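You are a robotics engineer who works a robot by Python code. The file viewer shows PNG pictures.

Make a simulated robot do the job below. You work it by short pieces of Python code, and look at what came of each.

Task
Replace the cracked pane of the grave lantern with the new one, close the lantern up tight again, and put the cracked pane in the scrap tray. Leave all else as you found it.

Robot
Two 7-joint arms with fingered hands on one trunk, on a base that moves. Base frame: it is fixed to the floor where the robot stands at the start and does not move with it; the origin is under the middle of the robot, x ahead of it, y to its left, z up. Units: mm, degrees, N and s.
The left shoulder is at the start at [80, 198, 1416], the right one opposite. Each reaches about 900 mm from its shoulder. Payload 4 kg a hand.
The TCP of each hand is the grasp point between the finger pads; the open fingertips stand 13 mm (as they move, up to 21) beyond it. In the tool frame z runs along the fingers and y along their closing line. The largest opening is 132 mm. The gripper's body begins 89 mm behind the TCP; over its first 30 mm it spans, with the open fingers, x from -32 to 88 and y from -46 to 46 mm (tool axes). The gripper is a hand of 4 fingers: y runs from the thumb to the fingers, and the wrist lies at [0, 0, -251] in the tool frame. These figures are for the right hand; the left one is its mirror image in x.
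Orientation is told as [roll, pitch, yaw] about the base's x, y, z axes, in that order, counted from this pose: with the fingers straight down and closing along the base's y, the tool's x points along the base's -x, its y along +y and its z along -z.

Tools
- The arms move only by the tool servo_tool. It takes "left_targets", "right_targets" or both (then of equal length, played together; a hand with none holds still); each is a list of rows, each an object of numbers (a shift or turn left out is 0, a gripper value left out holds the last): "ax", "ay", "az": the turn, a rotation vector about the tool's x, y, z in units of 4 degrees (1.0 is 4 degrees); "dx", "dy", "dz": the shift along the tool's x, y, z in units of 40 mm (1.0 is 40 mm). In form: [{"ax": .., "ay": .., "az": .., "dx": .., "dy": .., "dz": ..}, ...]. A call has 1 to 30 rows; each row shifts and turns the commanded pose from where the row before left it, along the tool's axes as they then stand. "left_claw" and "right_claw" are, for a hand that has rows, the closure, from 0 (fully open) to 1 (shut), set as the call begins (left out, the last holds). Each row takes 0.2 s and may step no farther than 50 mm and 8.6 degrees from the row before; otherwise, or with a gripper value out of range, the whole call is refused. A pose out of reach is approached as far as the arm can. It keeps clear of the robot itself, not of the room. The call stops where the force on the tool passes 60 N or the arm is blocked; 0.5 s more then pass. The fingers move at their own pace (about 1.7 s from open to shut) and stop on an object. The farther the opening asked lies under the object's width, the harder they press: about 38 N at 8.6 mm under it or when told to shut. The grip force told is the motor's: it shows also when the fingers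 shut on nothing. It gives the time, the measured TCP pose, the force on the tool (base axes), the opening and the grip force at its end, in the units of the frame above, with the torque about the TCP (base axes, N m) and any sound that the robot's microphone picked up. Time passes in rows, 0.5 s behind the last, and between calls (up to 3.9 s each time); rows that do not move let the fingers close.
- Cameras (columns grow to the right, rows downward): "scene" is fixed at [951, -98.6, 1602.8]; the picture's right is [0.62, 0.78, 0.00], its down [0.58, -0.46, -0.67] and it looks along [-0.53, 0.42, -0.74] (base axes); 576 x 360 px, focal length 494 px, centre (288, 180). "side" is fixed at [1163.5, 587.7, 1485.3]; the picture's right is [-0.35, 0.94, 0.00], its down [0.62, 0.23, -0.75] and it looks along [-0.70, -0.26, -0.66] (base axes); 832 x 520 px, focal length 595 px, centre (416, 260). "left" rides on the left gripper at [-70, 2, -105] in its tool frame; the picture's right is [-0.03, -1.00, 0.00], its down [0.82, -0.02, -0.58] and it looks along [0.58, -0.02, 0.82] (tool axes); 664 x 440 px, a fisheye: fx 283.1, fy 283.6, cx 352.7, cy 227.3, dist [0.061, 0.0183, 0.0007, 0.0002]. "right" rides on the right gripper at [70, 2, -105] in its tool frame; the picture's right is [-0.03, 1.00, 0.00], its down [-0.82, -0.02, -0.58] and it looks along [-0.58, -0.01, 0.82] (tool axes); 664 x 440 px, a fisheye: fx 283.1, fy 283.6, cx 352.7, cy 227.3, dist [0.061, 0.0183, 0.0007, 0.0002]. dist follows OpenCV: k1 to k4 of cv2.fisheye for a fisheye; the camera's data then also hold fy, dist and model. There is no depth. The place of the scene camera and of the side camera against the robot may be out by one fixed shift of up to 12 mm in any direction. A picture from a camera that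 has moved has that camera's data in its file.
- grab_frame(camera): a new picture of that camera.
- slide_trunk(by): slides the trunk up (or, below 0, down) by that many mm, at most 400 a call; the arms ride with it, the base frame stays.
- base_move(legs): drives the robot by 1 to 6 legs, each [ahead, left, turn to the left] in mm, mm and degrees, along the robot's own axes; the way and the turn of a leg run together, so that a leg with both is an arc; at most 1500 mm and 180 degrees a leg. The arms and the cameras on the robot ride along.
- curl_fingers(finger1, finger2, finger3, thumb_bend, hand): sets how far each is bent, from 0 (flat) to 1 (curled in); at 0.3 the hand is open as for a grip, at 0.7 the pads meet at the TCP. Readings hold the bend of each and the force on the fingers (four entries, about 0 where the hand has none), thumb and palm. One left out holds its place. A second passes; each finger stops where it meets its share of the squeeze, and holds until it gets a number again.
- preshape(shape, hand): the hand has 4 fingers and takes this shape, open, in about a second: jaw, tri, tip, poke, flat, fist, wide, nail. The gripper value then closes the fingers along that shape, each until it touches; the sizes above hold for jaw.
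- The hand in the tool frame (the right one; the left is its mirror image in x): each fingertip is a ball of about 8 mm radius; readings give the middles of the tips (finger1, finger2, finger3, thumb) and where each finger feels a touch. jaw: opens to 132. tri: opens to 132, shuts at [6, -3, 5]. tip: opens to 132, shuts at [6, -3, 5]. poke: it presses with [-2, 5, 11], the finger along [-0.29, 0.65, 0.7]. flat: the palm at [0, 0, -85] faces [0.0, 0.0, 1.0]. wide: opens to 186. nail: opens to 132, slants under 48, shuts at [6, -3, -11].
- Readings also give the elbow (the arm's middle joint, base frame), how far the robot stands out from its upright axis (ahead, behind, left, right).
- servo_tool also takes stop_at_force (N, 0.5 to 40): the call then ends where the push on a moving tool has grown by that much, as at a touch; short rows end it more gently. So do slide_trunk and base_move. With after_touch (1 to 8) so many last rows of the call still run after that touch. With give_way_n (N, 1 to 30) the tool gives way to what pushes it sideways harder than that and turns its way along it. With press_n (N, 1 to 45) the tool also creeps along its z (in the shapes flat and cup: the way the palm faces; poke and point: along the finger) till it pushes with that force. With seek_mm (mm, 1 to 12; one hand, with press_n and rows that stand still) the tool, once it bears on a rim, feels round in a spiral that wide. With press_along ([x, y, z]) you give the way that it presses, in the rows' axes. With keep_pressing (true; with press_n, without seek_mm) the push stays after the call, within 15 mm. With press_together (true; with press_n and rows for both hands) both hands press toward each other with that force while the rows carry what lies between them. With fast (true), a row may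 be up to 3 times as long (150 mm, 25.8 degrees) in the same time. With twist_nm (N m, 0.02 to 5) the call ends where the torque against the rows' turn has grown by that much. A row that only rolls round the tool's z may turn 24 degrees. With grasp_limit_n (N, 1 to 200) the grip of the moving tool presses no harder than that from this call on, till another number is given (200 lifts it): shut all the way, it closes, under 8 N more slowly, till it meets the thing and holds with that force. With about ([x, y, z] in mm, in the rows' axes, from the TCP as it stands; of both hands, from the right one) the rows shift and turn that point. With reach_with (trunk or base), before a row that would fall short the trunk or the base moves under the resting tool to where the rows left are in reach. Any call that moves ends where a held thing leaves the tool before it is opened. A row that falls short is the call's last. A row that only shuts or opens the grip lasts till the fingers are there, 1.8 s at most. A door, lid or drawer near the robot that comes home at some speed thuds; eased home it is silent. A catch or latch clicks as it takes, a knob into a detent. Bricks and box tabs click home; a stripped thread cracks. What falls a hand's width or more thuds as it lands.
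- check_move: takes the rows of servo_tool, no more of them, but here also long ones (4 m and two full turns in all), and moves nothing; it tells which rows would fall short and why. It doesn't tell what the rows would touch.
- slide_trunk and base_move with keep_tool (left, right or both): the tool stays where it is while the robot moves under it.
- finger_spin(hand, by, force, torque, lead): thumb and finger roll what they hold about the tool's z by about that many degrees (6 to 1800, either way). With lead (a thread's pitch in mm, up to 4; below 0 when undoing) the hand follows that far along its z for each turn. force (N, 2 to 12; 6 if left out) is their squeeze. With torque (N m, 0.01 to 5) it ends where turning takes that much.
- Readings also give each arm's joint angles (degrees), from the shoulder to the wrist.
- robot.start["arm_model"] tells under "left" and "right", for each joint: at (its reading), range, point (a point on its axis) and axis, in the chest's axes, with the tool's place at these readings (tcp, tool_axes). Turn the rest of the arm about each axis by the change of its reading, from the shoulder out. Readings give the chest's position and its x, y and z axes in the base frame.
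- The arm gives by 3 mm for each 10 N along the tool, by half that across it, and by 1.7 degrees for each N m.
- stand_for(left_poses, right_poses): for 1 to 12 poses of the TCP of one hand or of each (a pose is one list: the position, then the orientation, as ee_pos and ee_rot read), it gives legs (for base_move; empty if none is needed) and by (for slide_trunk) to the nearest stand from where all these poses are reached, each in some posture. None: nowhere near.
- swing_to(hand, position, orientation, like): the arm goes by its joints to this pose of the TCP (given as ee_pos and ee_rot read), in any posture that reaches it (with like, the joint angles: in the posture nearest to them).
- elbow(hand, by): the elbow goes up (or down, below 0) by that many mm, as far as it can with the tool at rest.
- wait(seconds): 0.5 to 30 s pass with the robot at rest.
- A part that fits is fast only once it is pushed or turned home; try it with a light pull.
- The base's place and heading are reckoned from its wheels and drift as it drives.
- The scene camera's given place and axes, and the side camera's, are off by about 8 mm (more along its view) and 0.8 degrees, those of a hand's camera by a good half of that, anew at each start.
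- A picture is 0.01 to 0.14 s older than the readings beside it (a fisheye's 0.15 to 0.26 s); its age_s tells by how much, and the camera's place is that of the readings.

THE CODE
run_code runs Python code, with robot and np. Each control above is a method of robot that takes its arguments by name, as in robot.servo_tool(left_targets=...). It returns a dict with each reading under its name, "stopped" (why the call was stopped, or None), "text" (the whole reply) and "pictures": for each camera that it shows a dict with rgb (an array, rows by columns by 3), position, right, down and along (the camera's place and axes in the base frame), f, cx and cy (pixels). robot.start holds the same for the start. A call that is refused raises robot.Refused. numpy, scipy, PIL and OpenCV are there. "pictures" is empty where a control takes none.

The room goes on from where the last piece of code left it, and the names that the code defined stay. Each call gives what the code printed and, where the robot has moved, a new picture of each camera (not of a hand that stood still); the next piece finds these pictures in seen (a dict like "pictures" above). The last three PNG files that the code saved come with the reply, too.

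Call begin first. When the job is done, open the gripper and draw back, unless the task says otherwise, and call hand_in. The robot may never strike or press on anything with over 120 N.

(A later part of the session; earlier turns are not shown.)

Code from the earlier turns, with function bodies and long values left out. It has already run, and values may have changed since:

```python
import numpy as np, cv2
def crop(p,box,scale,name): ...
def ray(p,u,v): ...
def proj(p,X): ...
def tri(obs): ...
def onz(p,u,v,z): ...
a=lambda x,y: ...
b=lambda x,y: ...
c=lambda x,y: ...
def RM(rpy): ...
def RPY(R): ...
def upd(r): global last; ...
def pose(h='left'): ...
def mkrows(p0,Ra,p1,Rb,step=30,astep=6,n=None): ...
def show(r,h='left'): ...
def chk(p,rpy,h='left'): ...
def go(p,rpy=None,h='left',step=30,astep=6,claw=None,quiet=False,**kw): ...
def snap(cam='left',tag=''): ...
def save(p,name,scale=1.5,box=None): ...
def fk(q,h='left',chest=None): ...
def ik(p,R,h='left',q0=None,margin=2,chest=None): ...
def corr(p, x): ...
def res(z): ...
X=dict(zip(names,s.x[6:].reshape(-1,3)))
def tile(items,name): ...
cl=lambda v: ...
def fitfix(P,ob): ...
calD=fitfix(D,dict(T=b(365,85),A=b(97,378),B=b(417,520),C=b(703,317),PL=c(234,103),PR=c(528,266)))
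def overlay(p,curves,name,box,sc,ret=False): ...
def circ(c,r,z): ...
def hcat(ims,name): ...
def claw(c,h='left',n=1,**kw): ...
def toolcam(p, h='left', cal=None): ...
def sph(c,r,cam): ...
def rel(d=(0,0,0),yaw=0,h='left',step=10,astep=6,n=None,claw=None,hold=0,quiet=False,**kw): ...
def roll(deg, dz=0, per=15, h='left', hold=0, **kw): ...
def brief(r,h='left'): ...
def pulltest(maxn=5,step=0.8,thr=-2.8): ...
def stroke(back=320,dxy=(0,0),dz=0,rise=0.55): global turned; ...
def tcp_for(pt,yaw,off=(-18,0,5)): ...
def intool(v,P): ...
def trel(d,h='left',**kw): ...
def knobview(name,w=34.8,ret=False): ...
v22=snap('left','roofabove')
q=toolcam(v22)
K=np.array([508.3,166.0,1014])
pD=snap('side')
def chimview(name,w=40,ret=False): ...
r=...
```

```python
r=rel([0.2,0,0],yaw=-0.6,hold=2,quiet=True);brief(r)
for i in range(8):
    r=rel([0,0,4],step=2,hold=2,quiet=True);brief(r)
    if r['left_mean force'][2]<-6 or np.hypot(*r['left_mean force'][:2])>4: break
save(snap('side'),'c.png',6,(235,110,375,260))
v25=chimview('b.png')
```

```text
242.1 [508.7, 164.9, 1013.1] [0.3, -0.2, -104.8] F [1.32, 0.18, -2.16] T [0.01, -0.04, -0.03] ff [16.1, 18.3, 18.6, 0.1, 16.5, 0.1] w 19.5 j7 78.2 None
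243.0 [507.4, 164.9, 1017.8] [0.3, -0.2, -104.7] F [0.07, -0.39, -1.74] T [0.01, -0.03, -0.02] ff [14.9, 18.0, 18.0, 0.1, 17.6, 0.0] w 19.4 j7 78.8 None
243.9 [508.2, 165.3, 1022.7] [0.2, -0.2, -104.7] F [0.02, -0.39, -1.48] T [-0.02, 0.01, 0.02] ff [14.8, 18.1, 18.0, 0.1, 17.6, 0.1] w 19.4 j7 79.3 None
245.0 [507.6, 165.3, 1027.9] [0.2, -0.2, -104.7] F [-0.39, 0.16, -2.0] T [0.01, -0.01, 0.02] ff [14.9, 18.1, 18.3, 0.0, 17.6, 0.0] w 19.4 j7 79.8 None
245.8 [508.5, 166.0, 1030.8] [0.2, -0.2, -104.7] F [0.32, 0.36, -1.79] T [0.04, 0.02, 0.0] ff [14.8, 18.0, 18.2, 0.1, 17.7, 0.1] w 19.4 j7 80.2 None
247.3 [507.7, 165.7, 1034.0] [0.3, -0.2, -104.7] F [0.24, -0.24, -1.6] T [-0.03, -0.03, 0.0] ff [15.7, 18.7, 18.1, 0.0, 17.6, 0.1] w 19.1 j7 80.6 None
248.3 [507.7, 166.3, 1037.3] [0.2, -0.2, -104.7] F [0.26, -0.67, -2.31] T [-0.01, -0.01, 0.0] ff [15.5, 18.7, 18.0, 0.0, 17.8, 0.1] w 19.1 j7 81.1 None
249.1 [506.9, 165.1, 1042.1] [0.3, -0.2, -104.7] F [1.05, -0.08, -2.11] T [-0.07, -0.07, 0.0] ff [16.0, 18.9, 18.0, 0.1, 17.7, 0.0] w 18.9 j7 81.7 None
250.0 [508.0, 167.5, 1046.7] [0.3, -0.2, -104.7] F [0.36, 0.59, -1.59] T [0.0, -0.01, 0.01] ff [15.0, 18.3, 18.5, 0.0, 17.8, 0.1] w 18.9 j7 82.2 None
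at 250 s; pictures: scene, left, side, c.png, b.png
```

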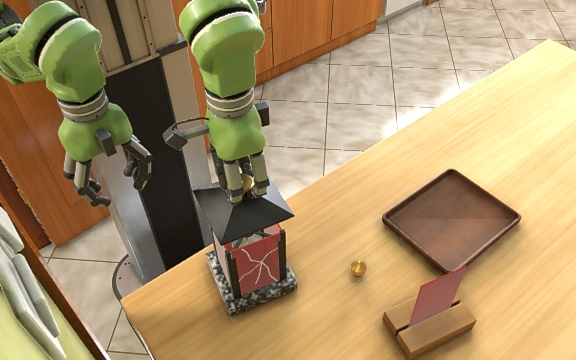

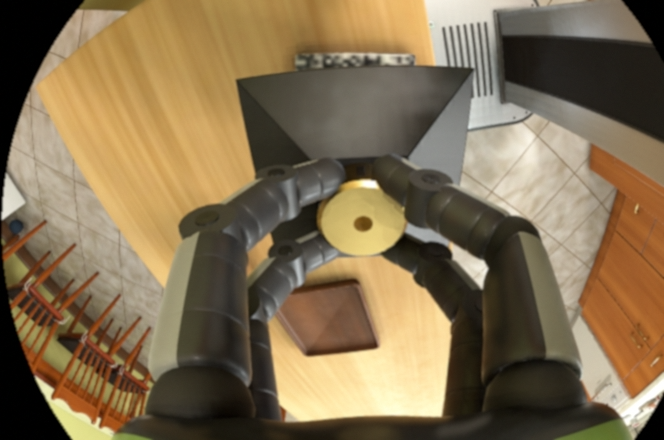

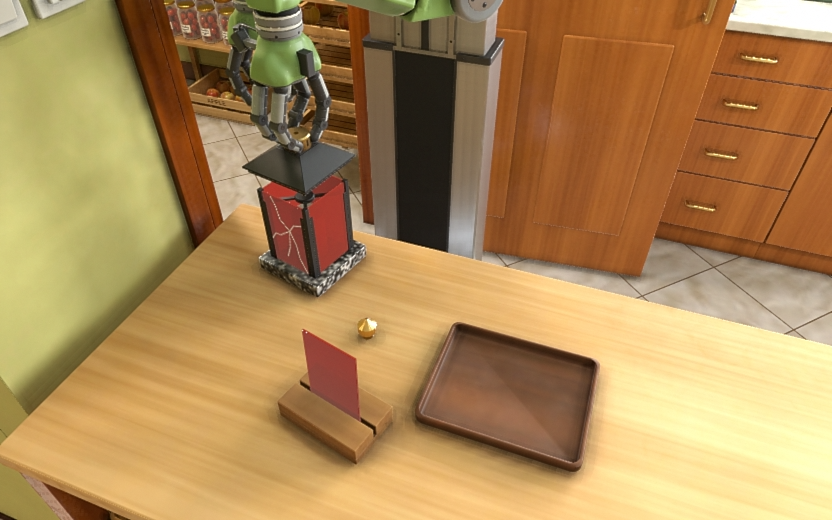

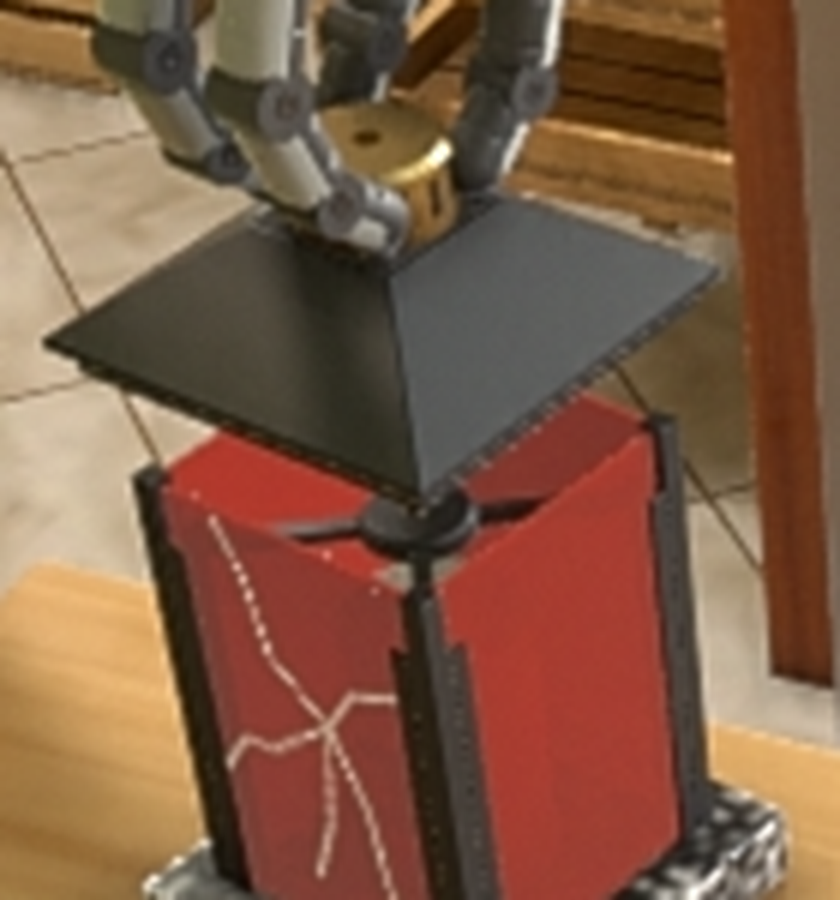

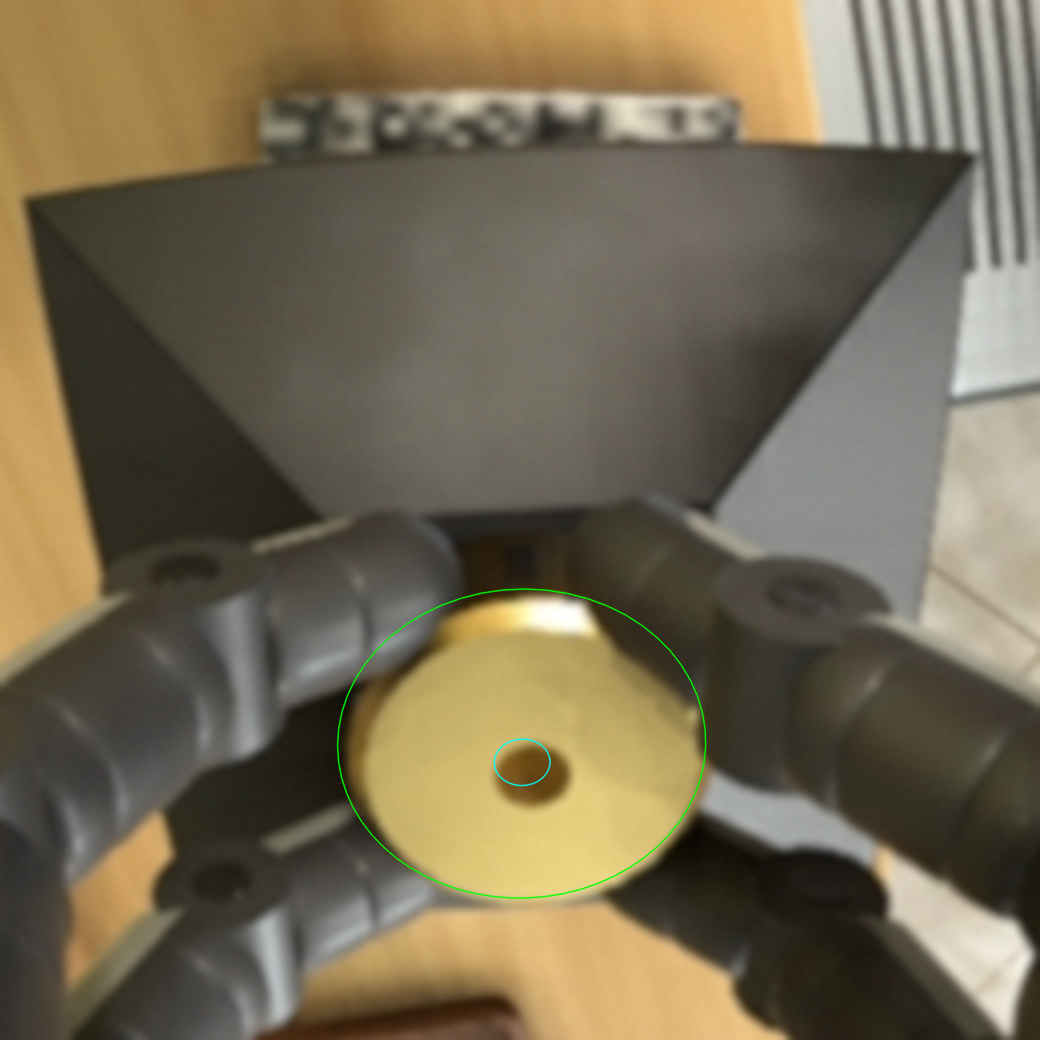

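```python
print(chk([508,166,1095],[0.3,-0.2,-104.7]))
for i in range(6):
    r=rel([0,0,8],step=2,hold=2,quiet=True,stop_at_force=4);brief(r)
    if r['stopped'] or 'short' in r['text'] or r['left_mean force'][2]<-6 or np.hypot(*r['left_mean force'][:2])>4: break
pD=snap('side');save(pD,'c.png',6,(230,90,380,250))
v25=chimview('b.png')
save(snap('right'),'a.png',3,(380,130,664,440))
```

```text
every row is in reach
left fingertips at the last pose, as now bent (base frame): [[517.0, 144.0, 1091.0], [527.0, 178.0, 1090.0], [495.0, 186.0, 1089.0], [491.0, 147.0, 1091.0]]
251.4 [507.4, 165.3, 1054.5] [0.3, -0.2, -104.7] F [-0.28, 0.08, -1.81] T [0.0, 0.03, -0.02] ff [14.9, 18.1, 18.6, 0.1, 18.0, 0.1] w 19.3 j7 85.1 None
252.8 [507.4, 165.7, 1061.0] [0.2, -0.2, -104.7] F [0.3, 0.22, -1.89] T [0.03, 0.01, 0.0] ff [14.8, 18.2, 18.7, 0.0, 17.9, 0.1] w 19.3 j7 88.1 None
254.2 [506.4, 166.5, 1069.8] [0.3, -0.2, -104.7] F [0.06, -0.1, -1.33] T [-0.02, -0.01, -0.01] ff [14.8, 18.2, 18.7, 0.0, 18.1, 0.1] w 19.3 j7 89.2 None
255.6 [508.0, 165.6, 1077.7] [0.2, -0.2, -104.7] F [-0.02, -0.47, -1.45] T [0.02, -0.02, -0.01] ff [14.8, 18.1, 18.8, 0.0, 18.1, 0.1] w 18.8 j7 90.8 None
257.1 [509.5, 166.8, 1085.7] [0.3, -0.2, -104.7] F [-0.35, -0.31, -1.78] T [0.02, 0.01, 0.01] ff [14.9, 18.2, 19.0, 0.1, 18.1, 0.0] w 18.8 j7 95.7 None
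257.6 [506.9, 165.1, 1086.6] [0.3, -0.3, -104.7] F [0.4, -0.1, -1.0] T [0.03, 0.0, 0.02] ff [14.9, 18.0, 18.9, 0.0, 18.1, 0.1] w 18.8 j7 96.2 None
   >> left hand out of reach, approached as far as the arm can: row 2 (row 2: joint 3, 6 at its end (1 is at the shoulder); short by 4.0 mm and 0.0 degrees)
at 258 s; pictures: scene, left, side, c.png, b.png, a.png
```

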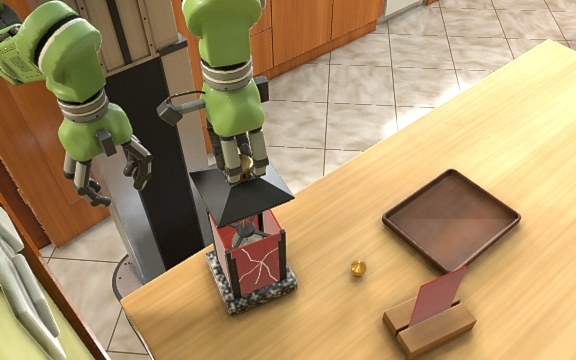

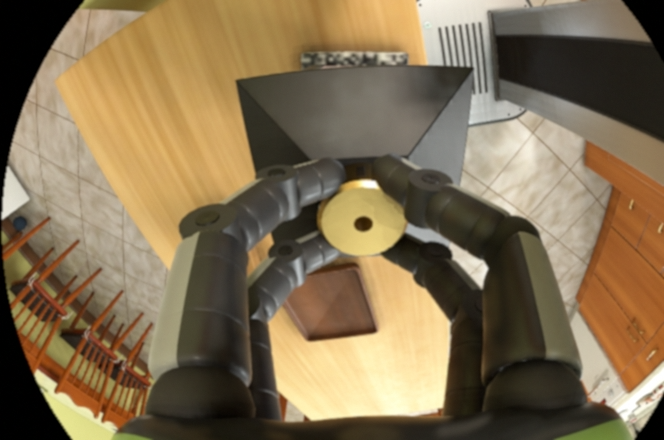

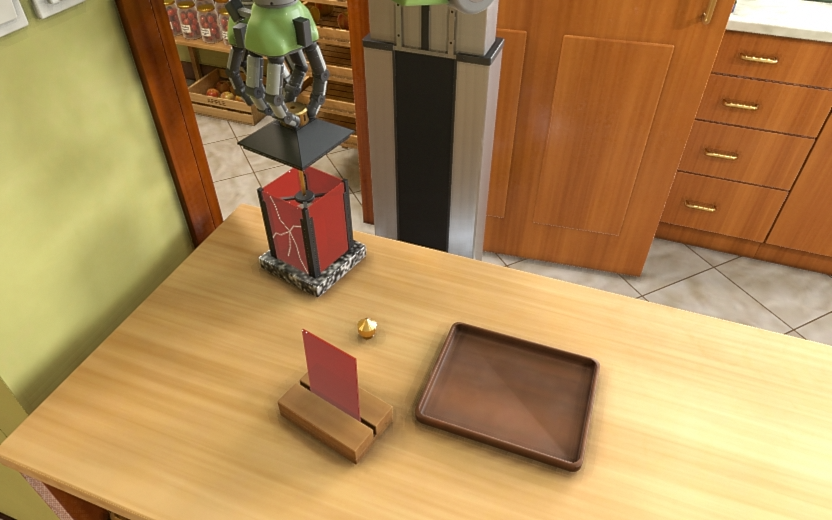

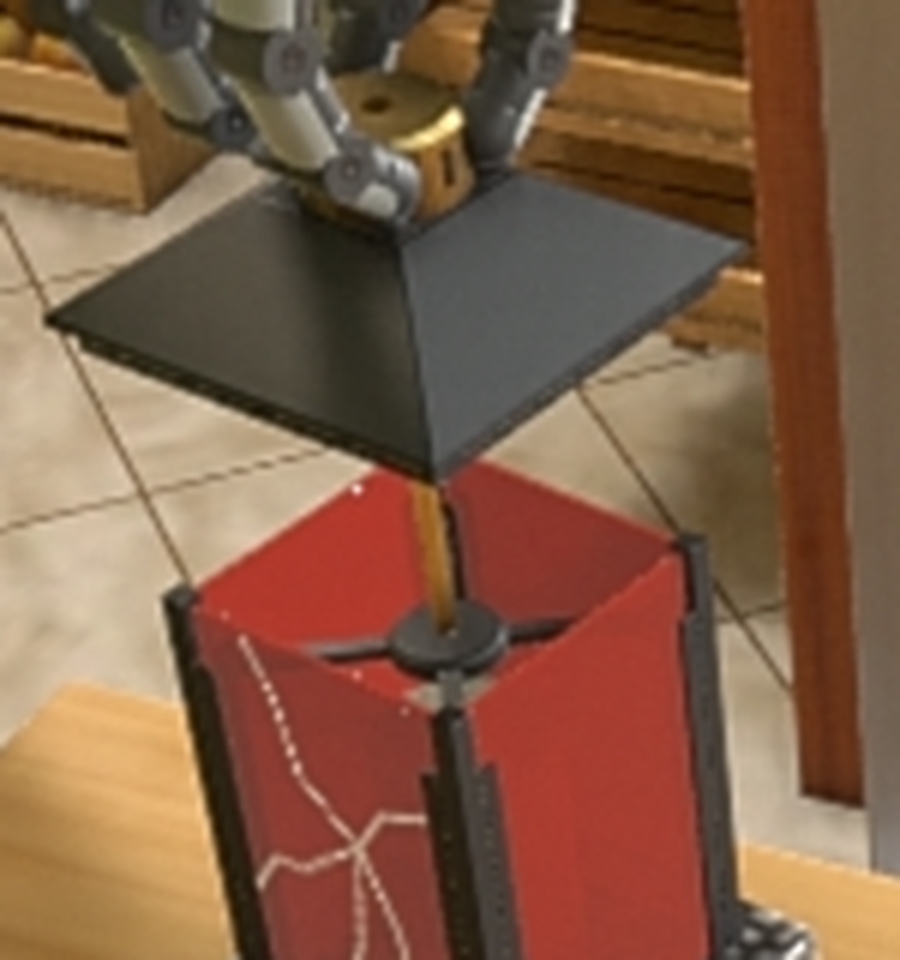

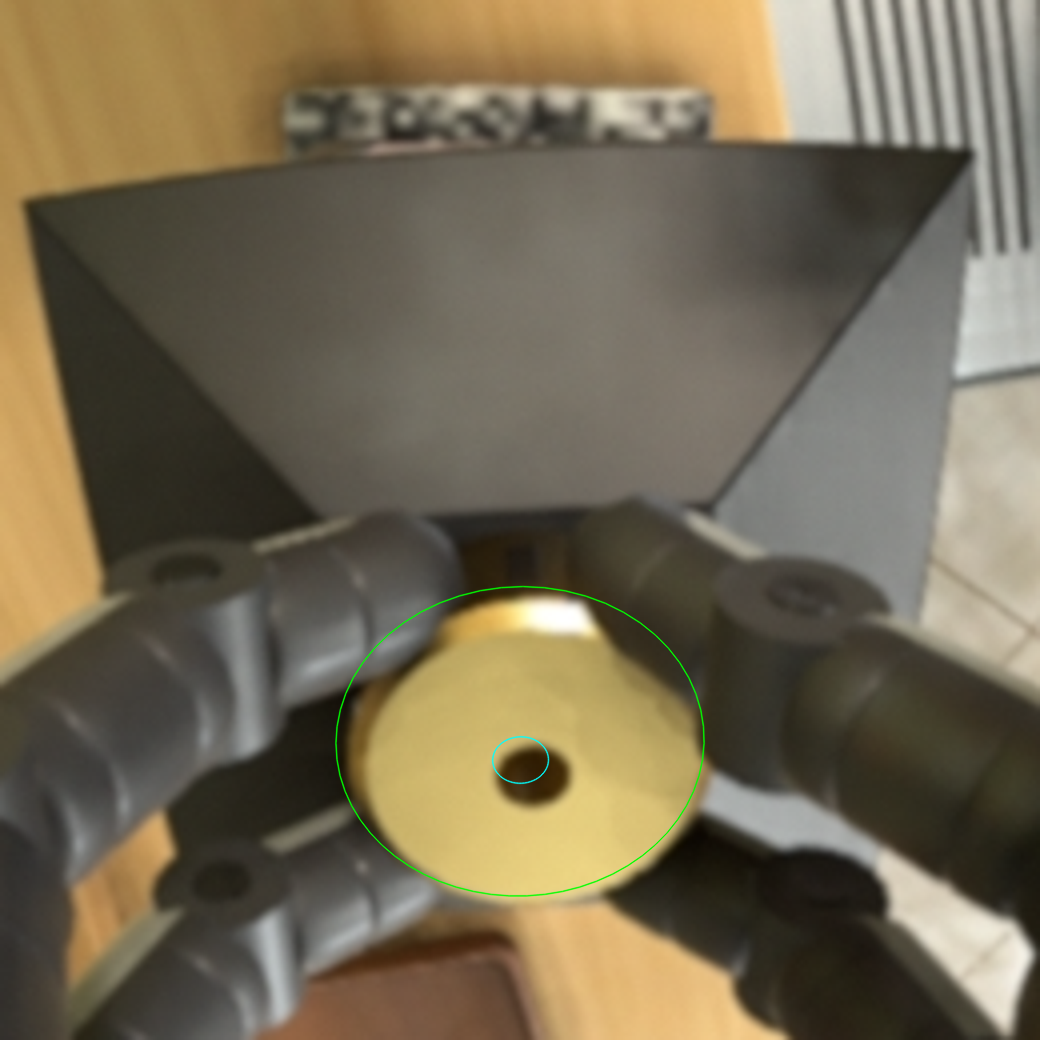

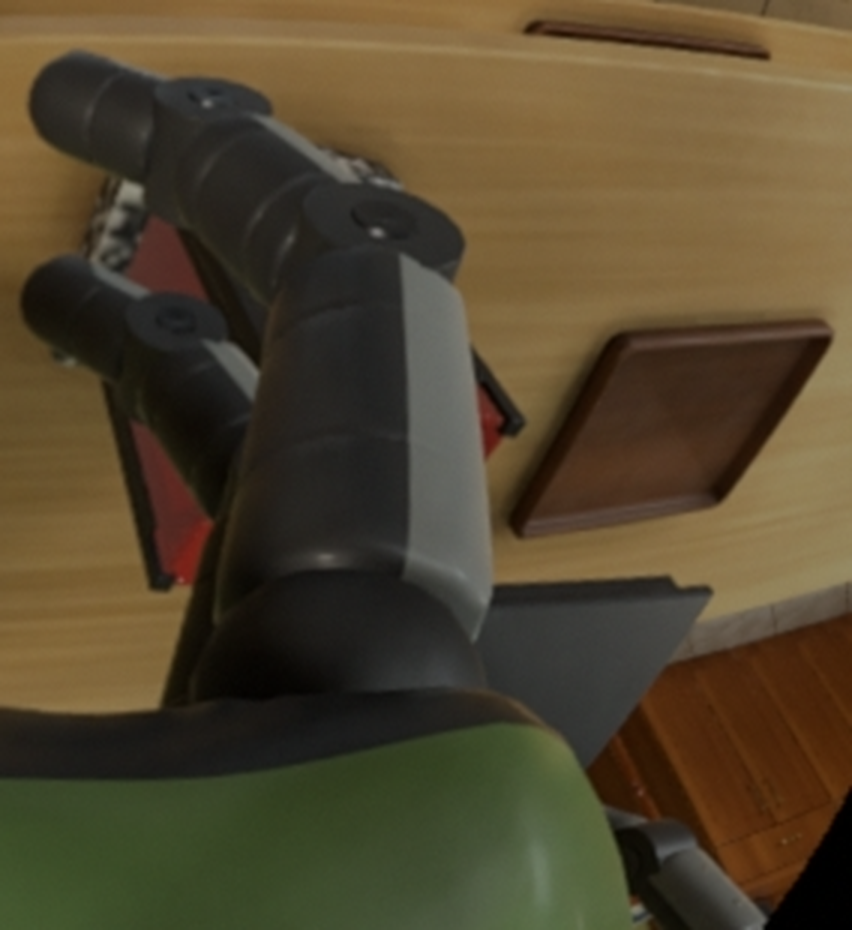

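```python
r=upd(robot.slide_trunk(by=12));brief(r);print(r['trunk travel left (down, up)'])
r=rel([60,50,0],step=4,stop_at_force=2.5);
if not r['stopped']:
    r=rel([30,130,-5],step=15)
    r=go([500,375,960],[0.3,-0.2,-104.7],step=15)
    r=go([492,375,885],[0.3,-0.2,-104.7],step=15)
v26=chimview('b.png')
pD=snap('side');pS=snap('scene')
tile([(pD,(245,135,375,300),5.5),(pS,(195,185,310,320),6)],'a.png');vopenD=pD;vopenS=pS
```

```text
258.5 [508.9, 167.0, 1097.7] [0.3, -0.2, -104.7] F [-0.9, -0.7, -1.1] T [-0.01, 0.0, -0.01] ff [14.8, 18.1, 18.9, 0.0, 18.2, 0.0] w 18.8 j7 95.6 None
[-819.0, 21.0]
t 262.9 stop: None pos [569.9, 217.2, 1098.6] rot [0.6, -0.4, -104.7] F [0.1, 0.5, -1.4] T [0.02, -0.03, 0.02] w 18.8 g 15.7 ff [14.6, 18.0, 19.0, 0.0, 18.2, 0.1]
   >> left_touch: [[-14.1, 11.2, 4.8], [14.7, 11.1, 4.6], [14.6, -15.4, 4.8], [-16.4, -10.2, 4.2]]
t 265.7 stop: None pos [599.7, 346.3, 1095.6] rot [0.6, -0.2, -104.7] F [0.4, 1.1, -1.6] T [-0.01, 0.0, 0.02] w 18.8 g 16.0 ff [14.6, 18.1, 19.0, 0.0, 18.4, 0.0]
   >> left_touch: [[-14.8, 11.4, 4.3], [14.7, 10.8, 3.8], [14.0, -14.3, 4.6], [-16.3, -11.2, 3.3]]
t 268.6 stop: None pos [500.3, 374.1, 957.8] rot [0.2, -0.2, -104.6] F [0.5, 0.1, -1.2] T [0.03, 0.02, 0.02] w 18.7 g 16.3 ff [14.2, 17.7, 19.3, 0.1, 18.5, 0.0]
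   >> left_touch: [[-14.3, 10.5, 4.7], [15.6, 11.5, 3.2], [13.6, -13.9, 5.5], [-15.1, -10.9, 3.3]]
t 270.0 stop: None pos [490.3, 375.9, 886.3] rot [0.2, -0.2, -104.8] F [-0.3, 0.6, -1.6] T [0.01, 0.01, -0.02] w 18.7 g 16.1 ff [14.1, 17.7, 19.5, 0.0, 18.7, 0.0]
   >> left_touch: [[-14.1, 10.6, 5.1], [15.8, 11.8, 3.4], [13.9, -15.3, 4.8], [-15.4, -10.9, 3.0]]
at 270 s; pictures: scene, right, left, side, b.png, a.png
```

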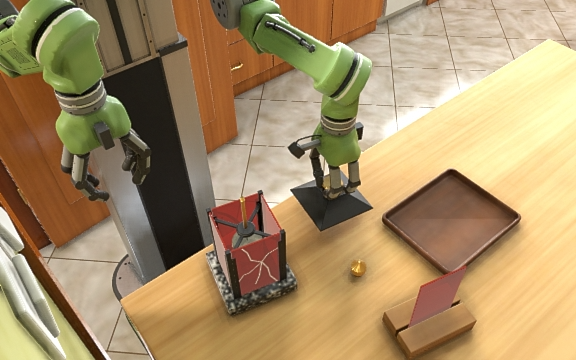

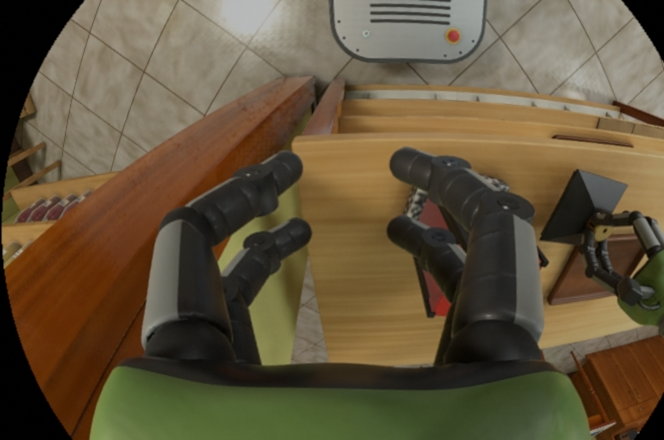

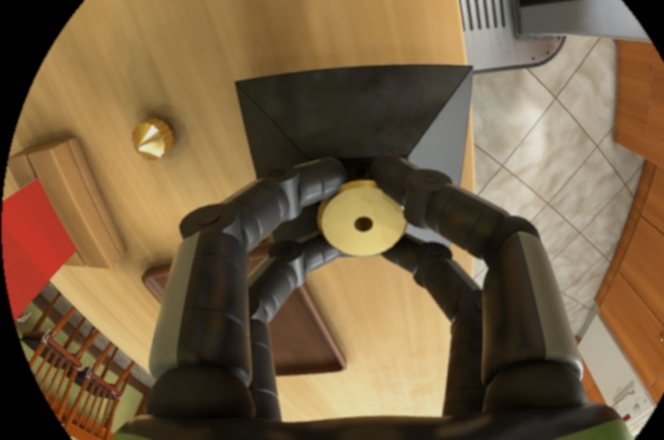

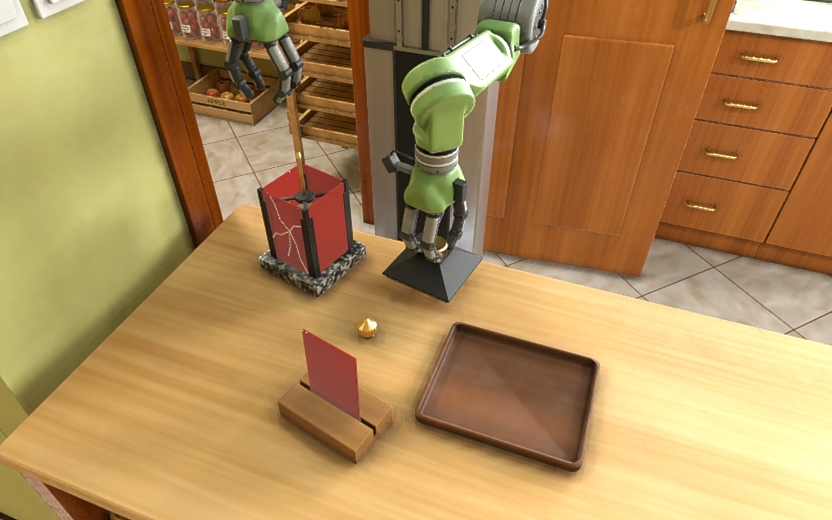

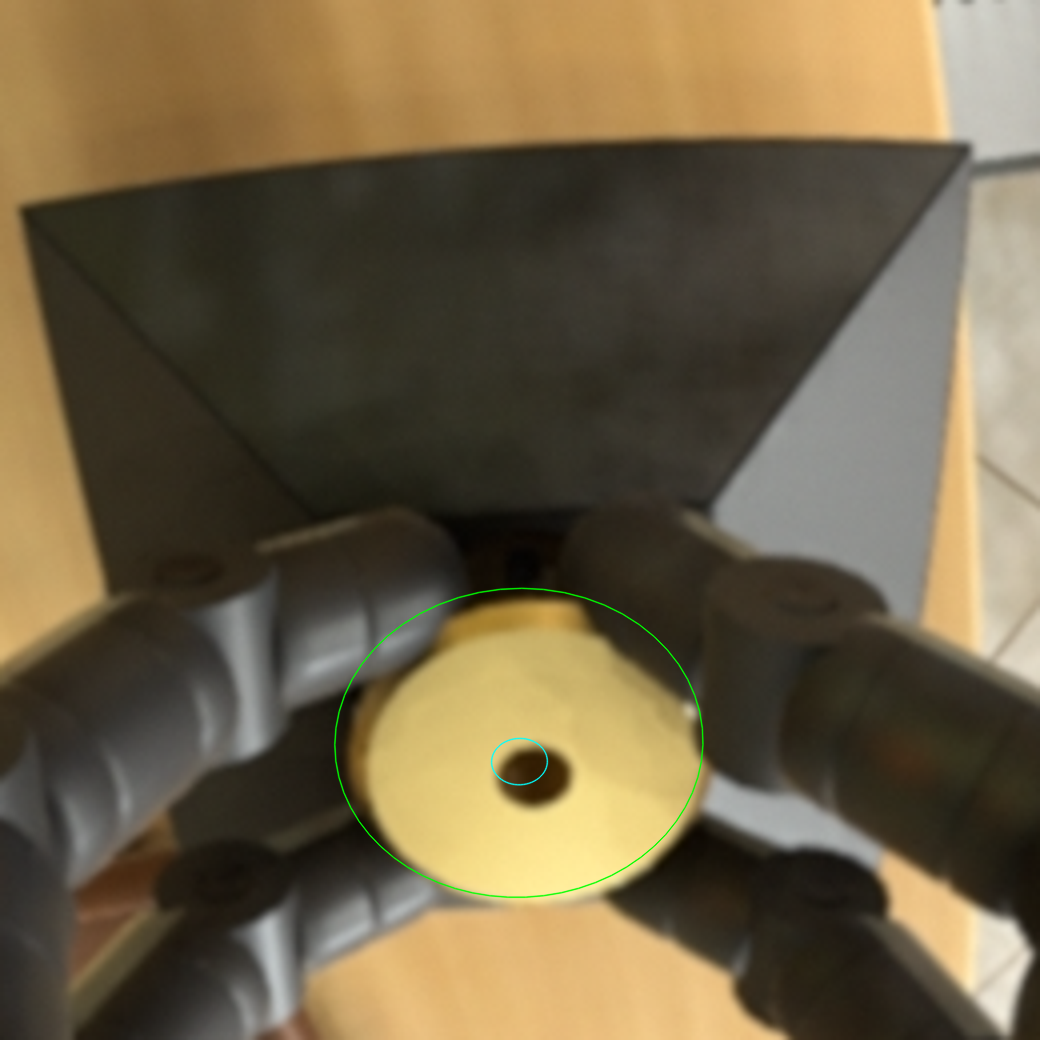

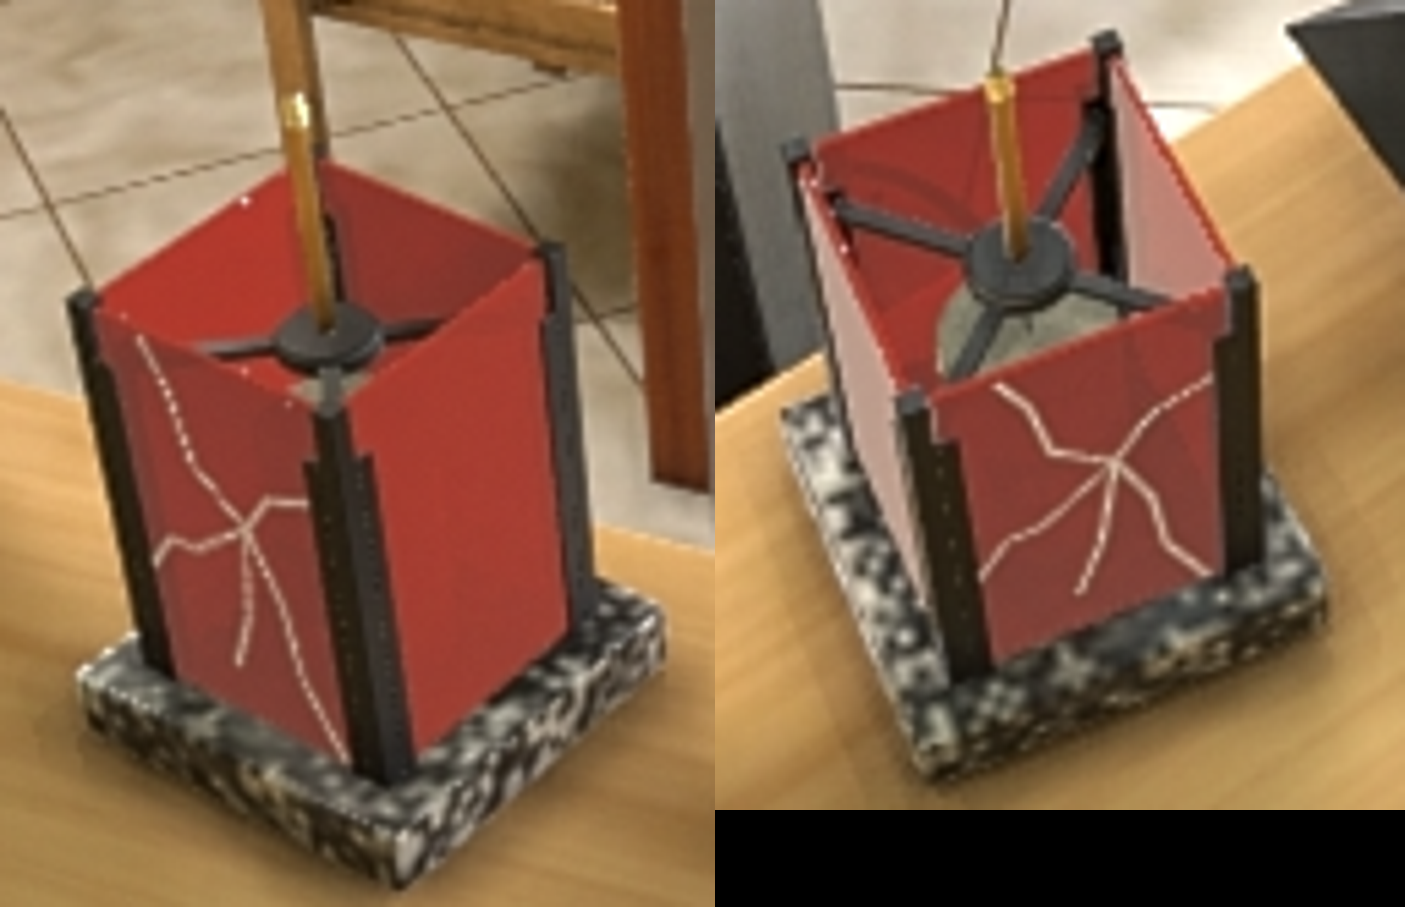

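```python
r=rel([8,0,-14],step=4,stop_at_force=2.5)
r=rel([0,0,-28],step=1,stop_at_force=2.0)
for i in range(10):
    r=rel([0,0,-0.7],hold=3,quiet=True);brief(r)
    if r['left_mean force'][2]>2.5: break
v27=chimview('b.png')
save(snap('side'),'a.png',7,(370,225,500,320))
```

```text
t 271.3 stop: None pos [499.4, 375.3, 872.5] rot [0.0, -0.2, -104.6] F [0.3, -0.4, -1.7] T [-0.01, 0.04, 0.03] w 18.7 g 15.6 ff [14.2, 17.7, 19.4, 0.0, 18.7, 0.0]
   >> left_touch: [[-13.8, 10.9, 5.0], [15.7, 10.4, 4.2], [14.2, -15.3, 6.0], [-16.1, -10.6, 3.1]]
t 276.0 stop: stopped in row 21 (left hand): the force on the tool changed by as much as was asked; the commanded pose now lies on the row's line, as far along as the tool got pos [497.1, 374.6, 853.9] rot [0.0, 0.0, -104.7] F [0.0, 0.4, -0.2] T [0.05, 0.02, -0.02] w 18.7 g 16.4 ff [14.5, 18.4, 20.2, 0.0, 19.1, 0.0]
   >> left_touch: [[-14.2, 10.3, 5.5], [16.6, 10.9, 3.6], [14.8, -14.4, 4.7], [-15.9, -10.2, 3.3]]
277.5 [497.4, 376.4, 853.6] [0.0, 0.0, -104.7] F [-0.16, -0.32, -0.34] T [0.12, 0.05, 0.02] ff [13.8, 18.2, 19.9, 0.1, 19.5, 0.0] w 18.5 j7 26.7 None
278.4 [498.5, 376.6, 852.8] [0.0, 0.1, -104.7] F [-0.46, 0.04, 2.53] T [0.14, 0.03, -0.01] ff [14.3, 18.3, 21.4, 0.1, 19.6, 0.0] w 18.5 j7 26.8 None
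at 278 s; pictures: scene, left, side, b.png, a.png
```

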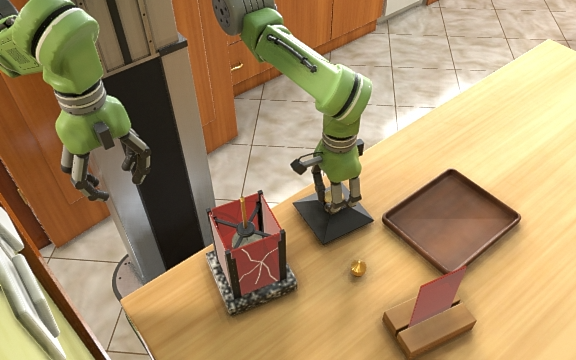

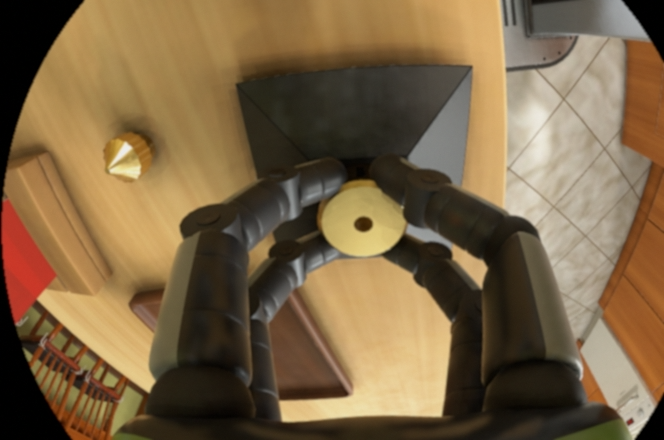

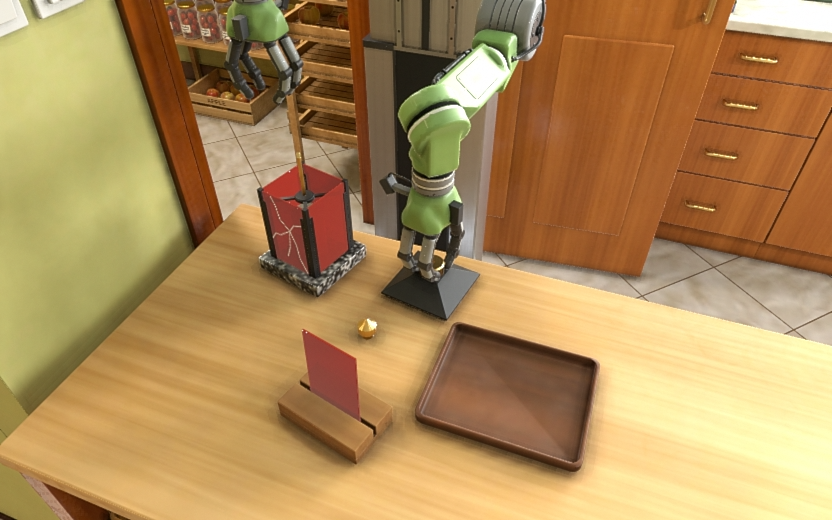

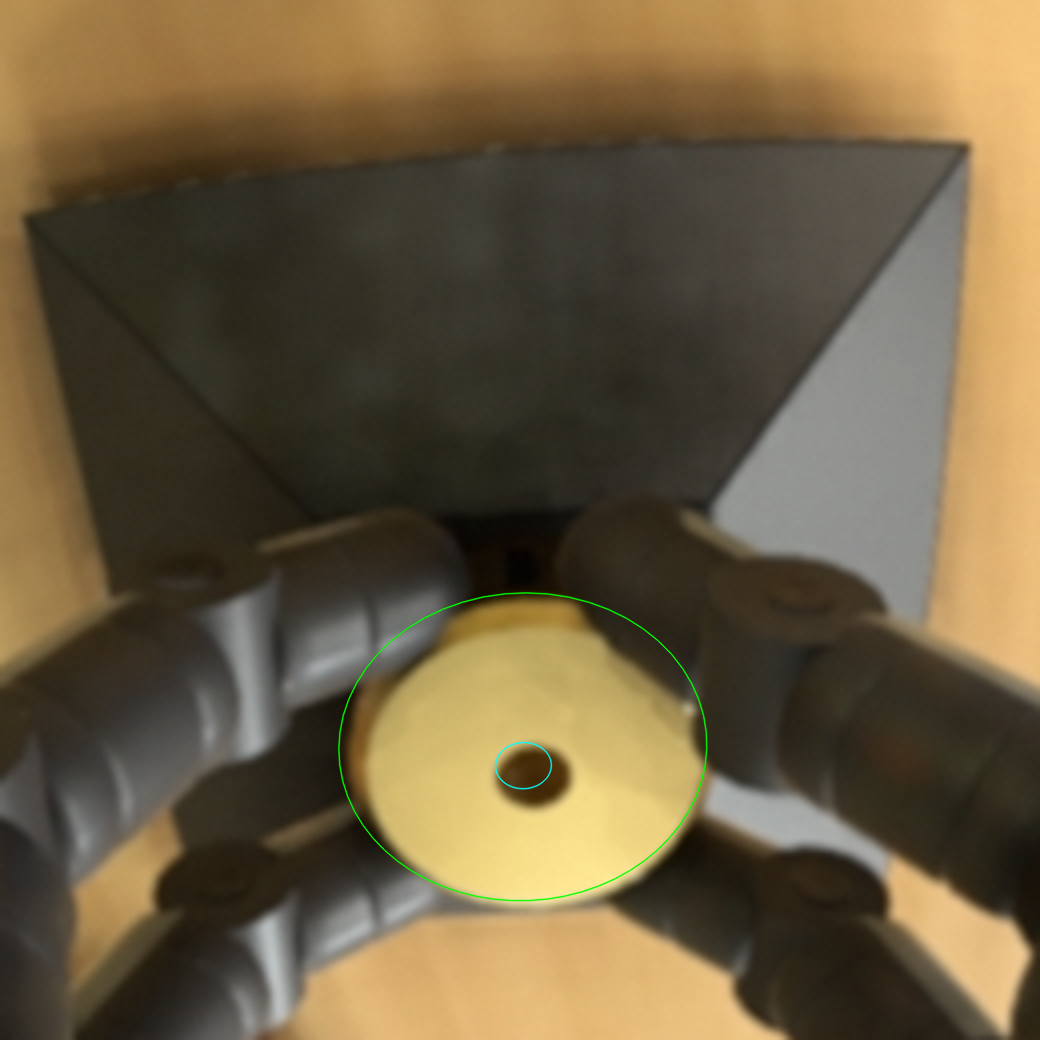

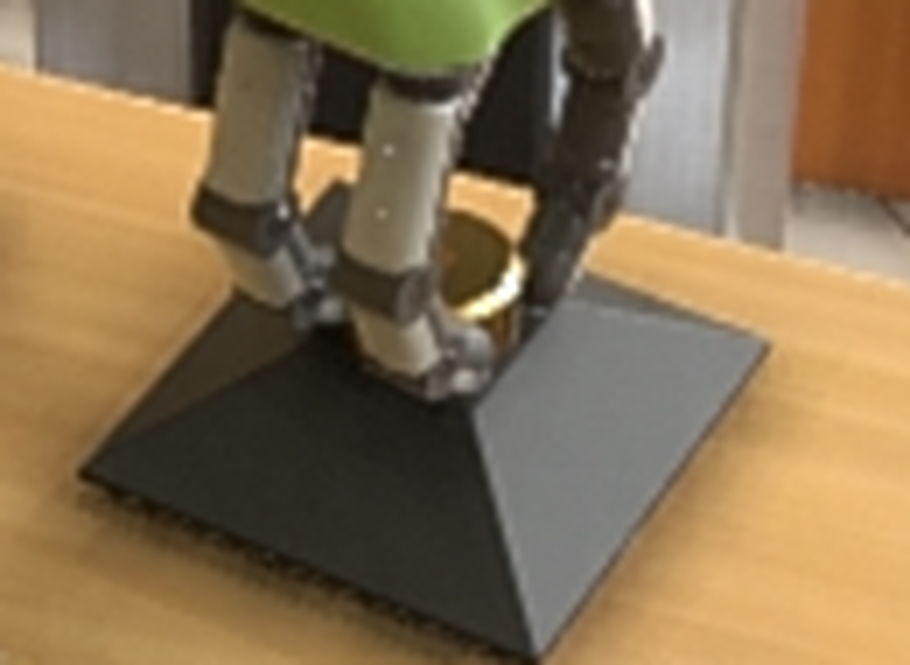

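```python
r=claw(1.0,n=5,grasp_limit_n=3);brief(r)
r=claw(0.5,n=5);brief(r)
v28=chimview('a.png');rooftable=list(r['left_ee_pos'])
r=rel([0,0,60],step=15)
vroofT=snap('left','roofT')
r=go([560,330,1060],[0,0,-104],step=30,claw=0.2)
r=go([552,150,1060],[0,0,-103.8],step=25);r=upd(robot.wait(seconds=0.5))
w1=snap('left','open1');save(w1,'b.png',4.5,(270,20,520,240))
```

```text
279.9 [498.6, 376.2, 853.2] [0.2, 0.0, -104.6] F [-0.11, 0.08, 3.34] T [0.04, 0.02, -0.02] ff [2.9, 3.6, 12.3, 0.1, 11.4, 0.0] w 19.9 j7 26.7 None
282.4 [497.9, 375.7, 855.4] [0.2, 0.0, -104.6] F [-0.12, 0.25, 0.01] T [0.0, -0.01, 0.0] ff [0.0, 0.1, 0.1, 0.0, 0.1, 0.0] w 65.5 j7 26.8 None
t 283.6 stop: None pos [497.5, 375.7, 910.2] rot [0.3, -0.1, -104.6] F [0.3, -0.9, -0.3] T [-0.03, 0.0, -0.01] w 65.5 g 0.0 ff [0.1, 0.0, 0.0, 0.0, 0.0, 0.0]
t 285.4 stop: None pos [562.6, 330.3, 1062.2] rot [0.0, -0.4, -104.1] F [0.7, 0.4, 0.8] T [0.05, 0.01, 0.0] w 102.0 g 0.0 ff [0.0, 0.1, 0.1, 0.0, 0.0, 0.0]
t 288.1 stop: None pos [551.2, 150.2, 1059.0] rot [-0.1, 0.0, -103.8] F [0.3, 0.2, -0.2] T [-0.02, 0.02, -0.01] w 102.0 g 0.0 ff [0.0, 0.0, 0.0, 0.1, 0.0, 0.0]
at 289 s; pictures: scene, left, side, a.png, b.png
```

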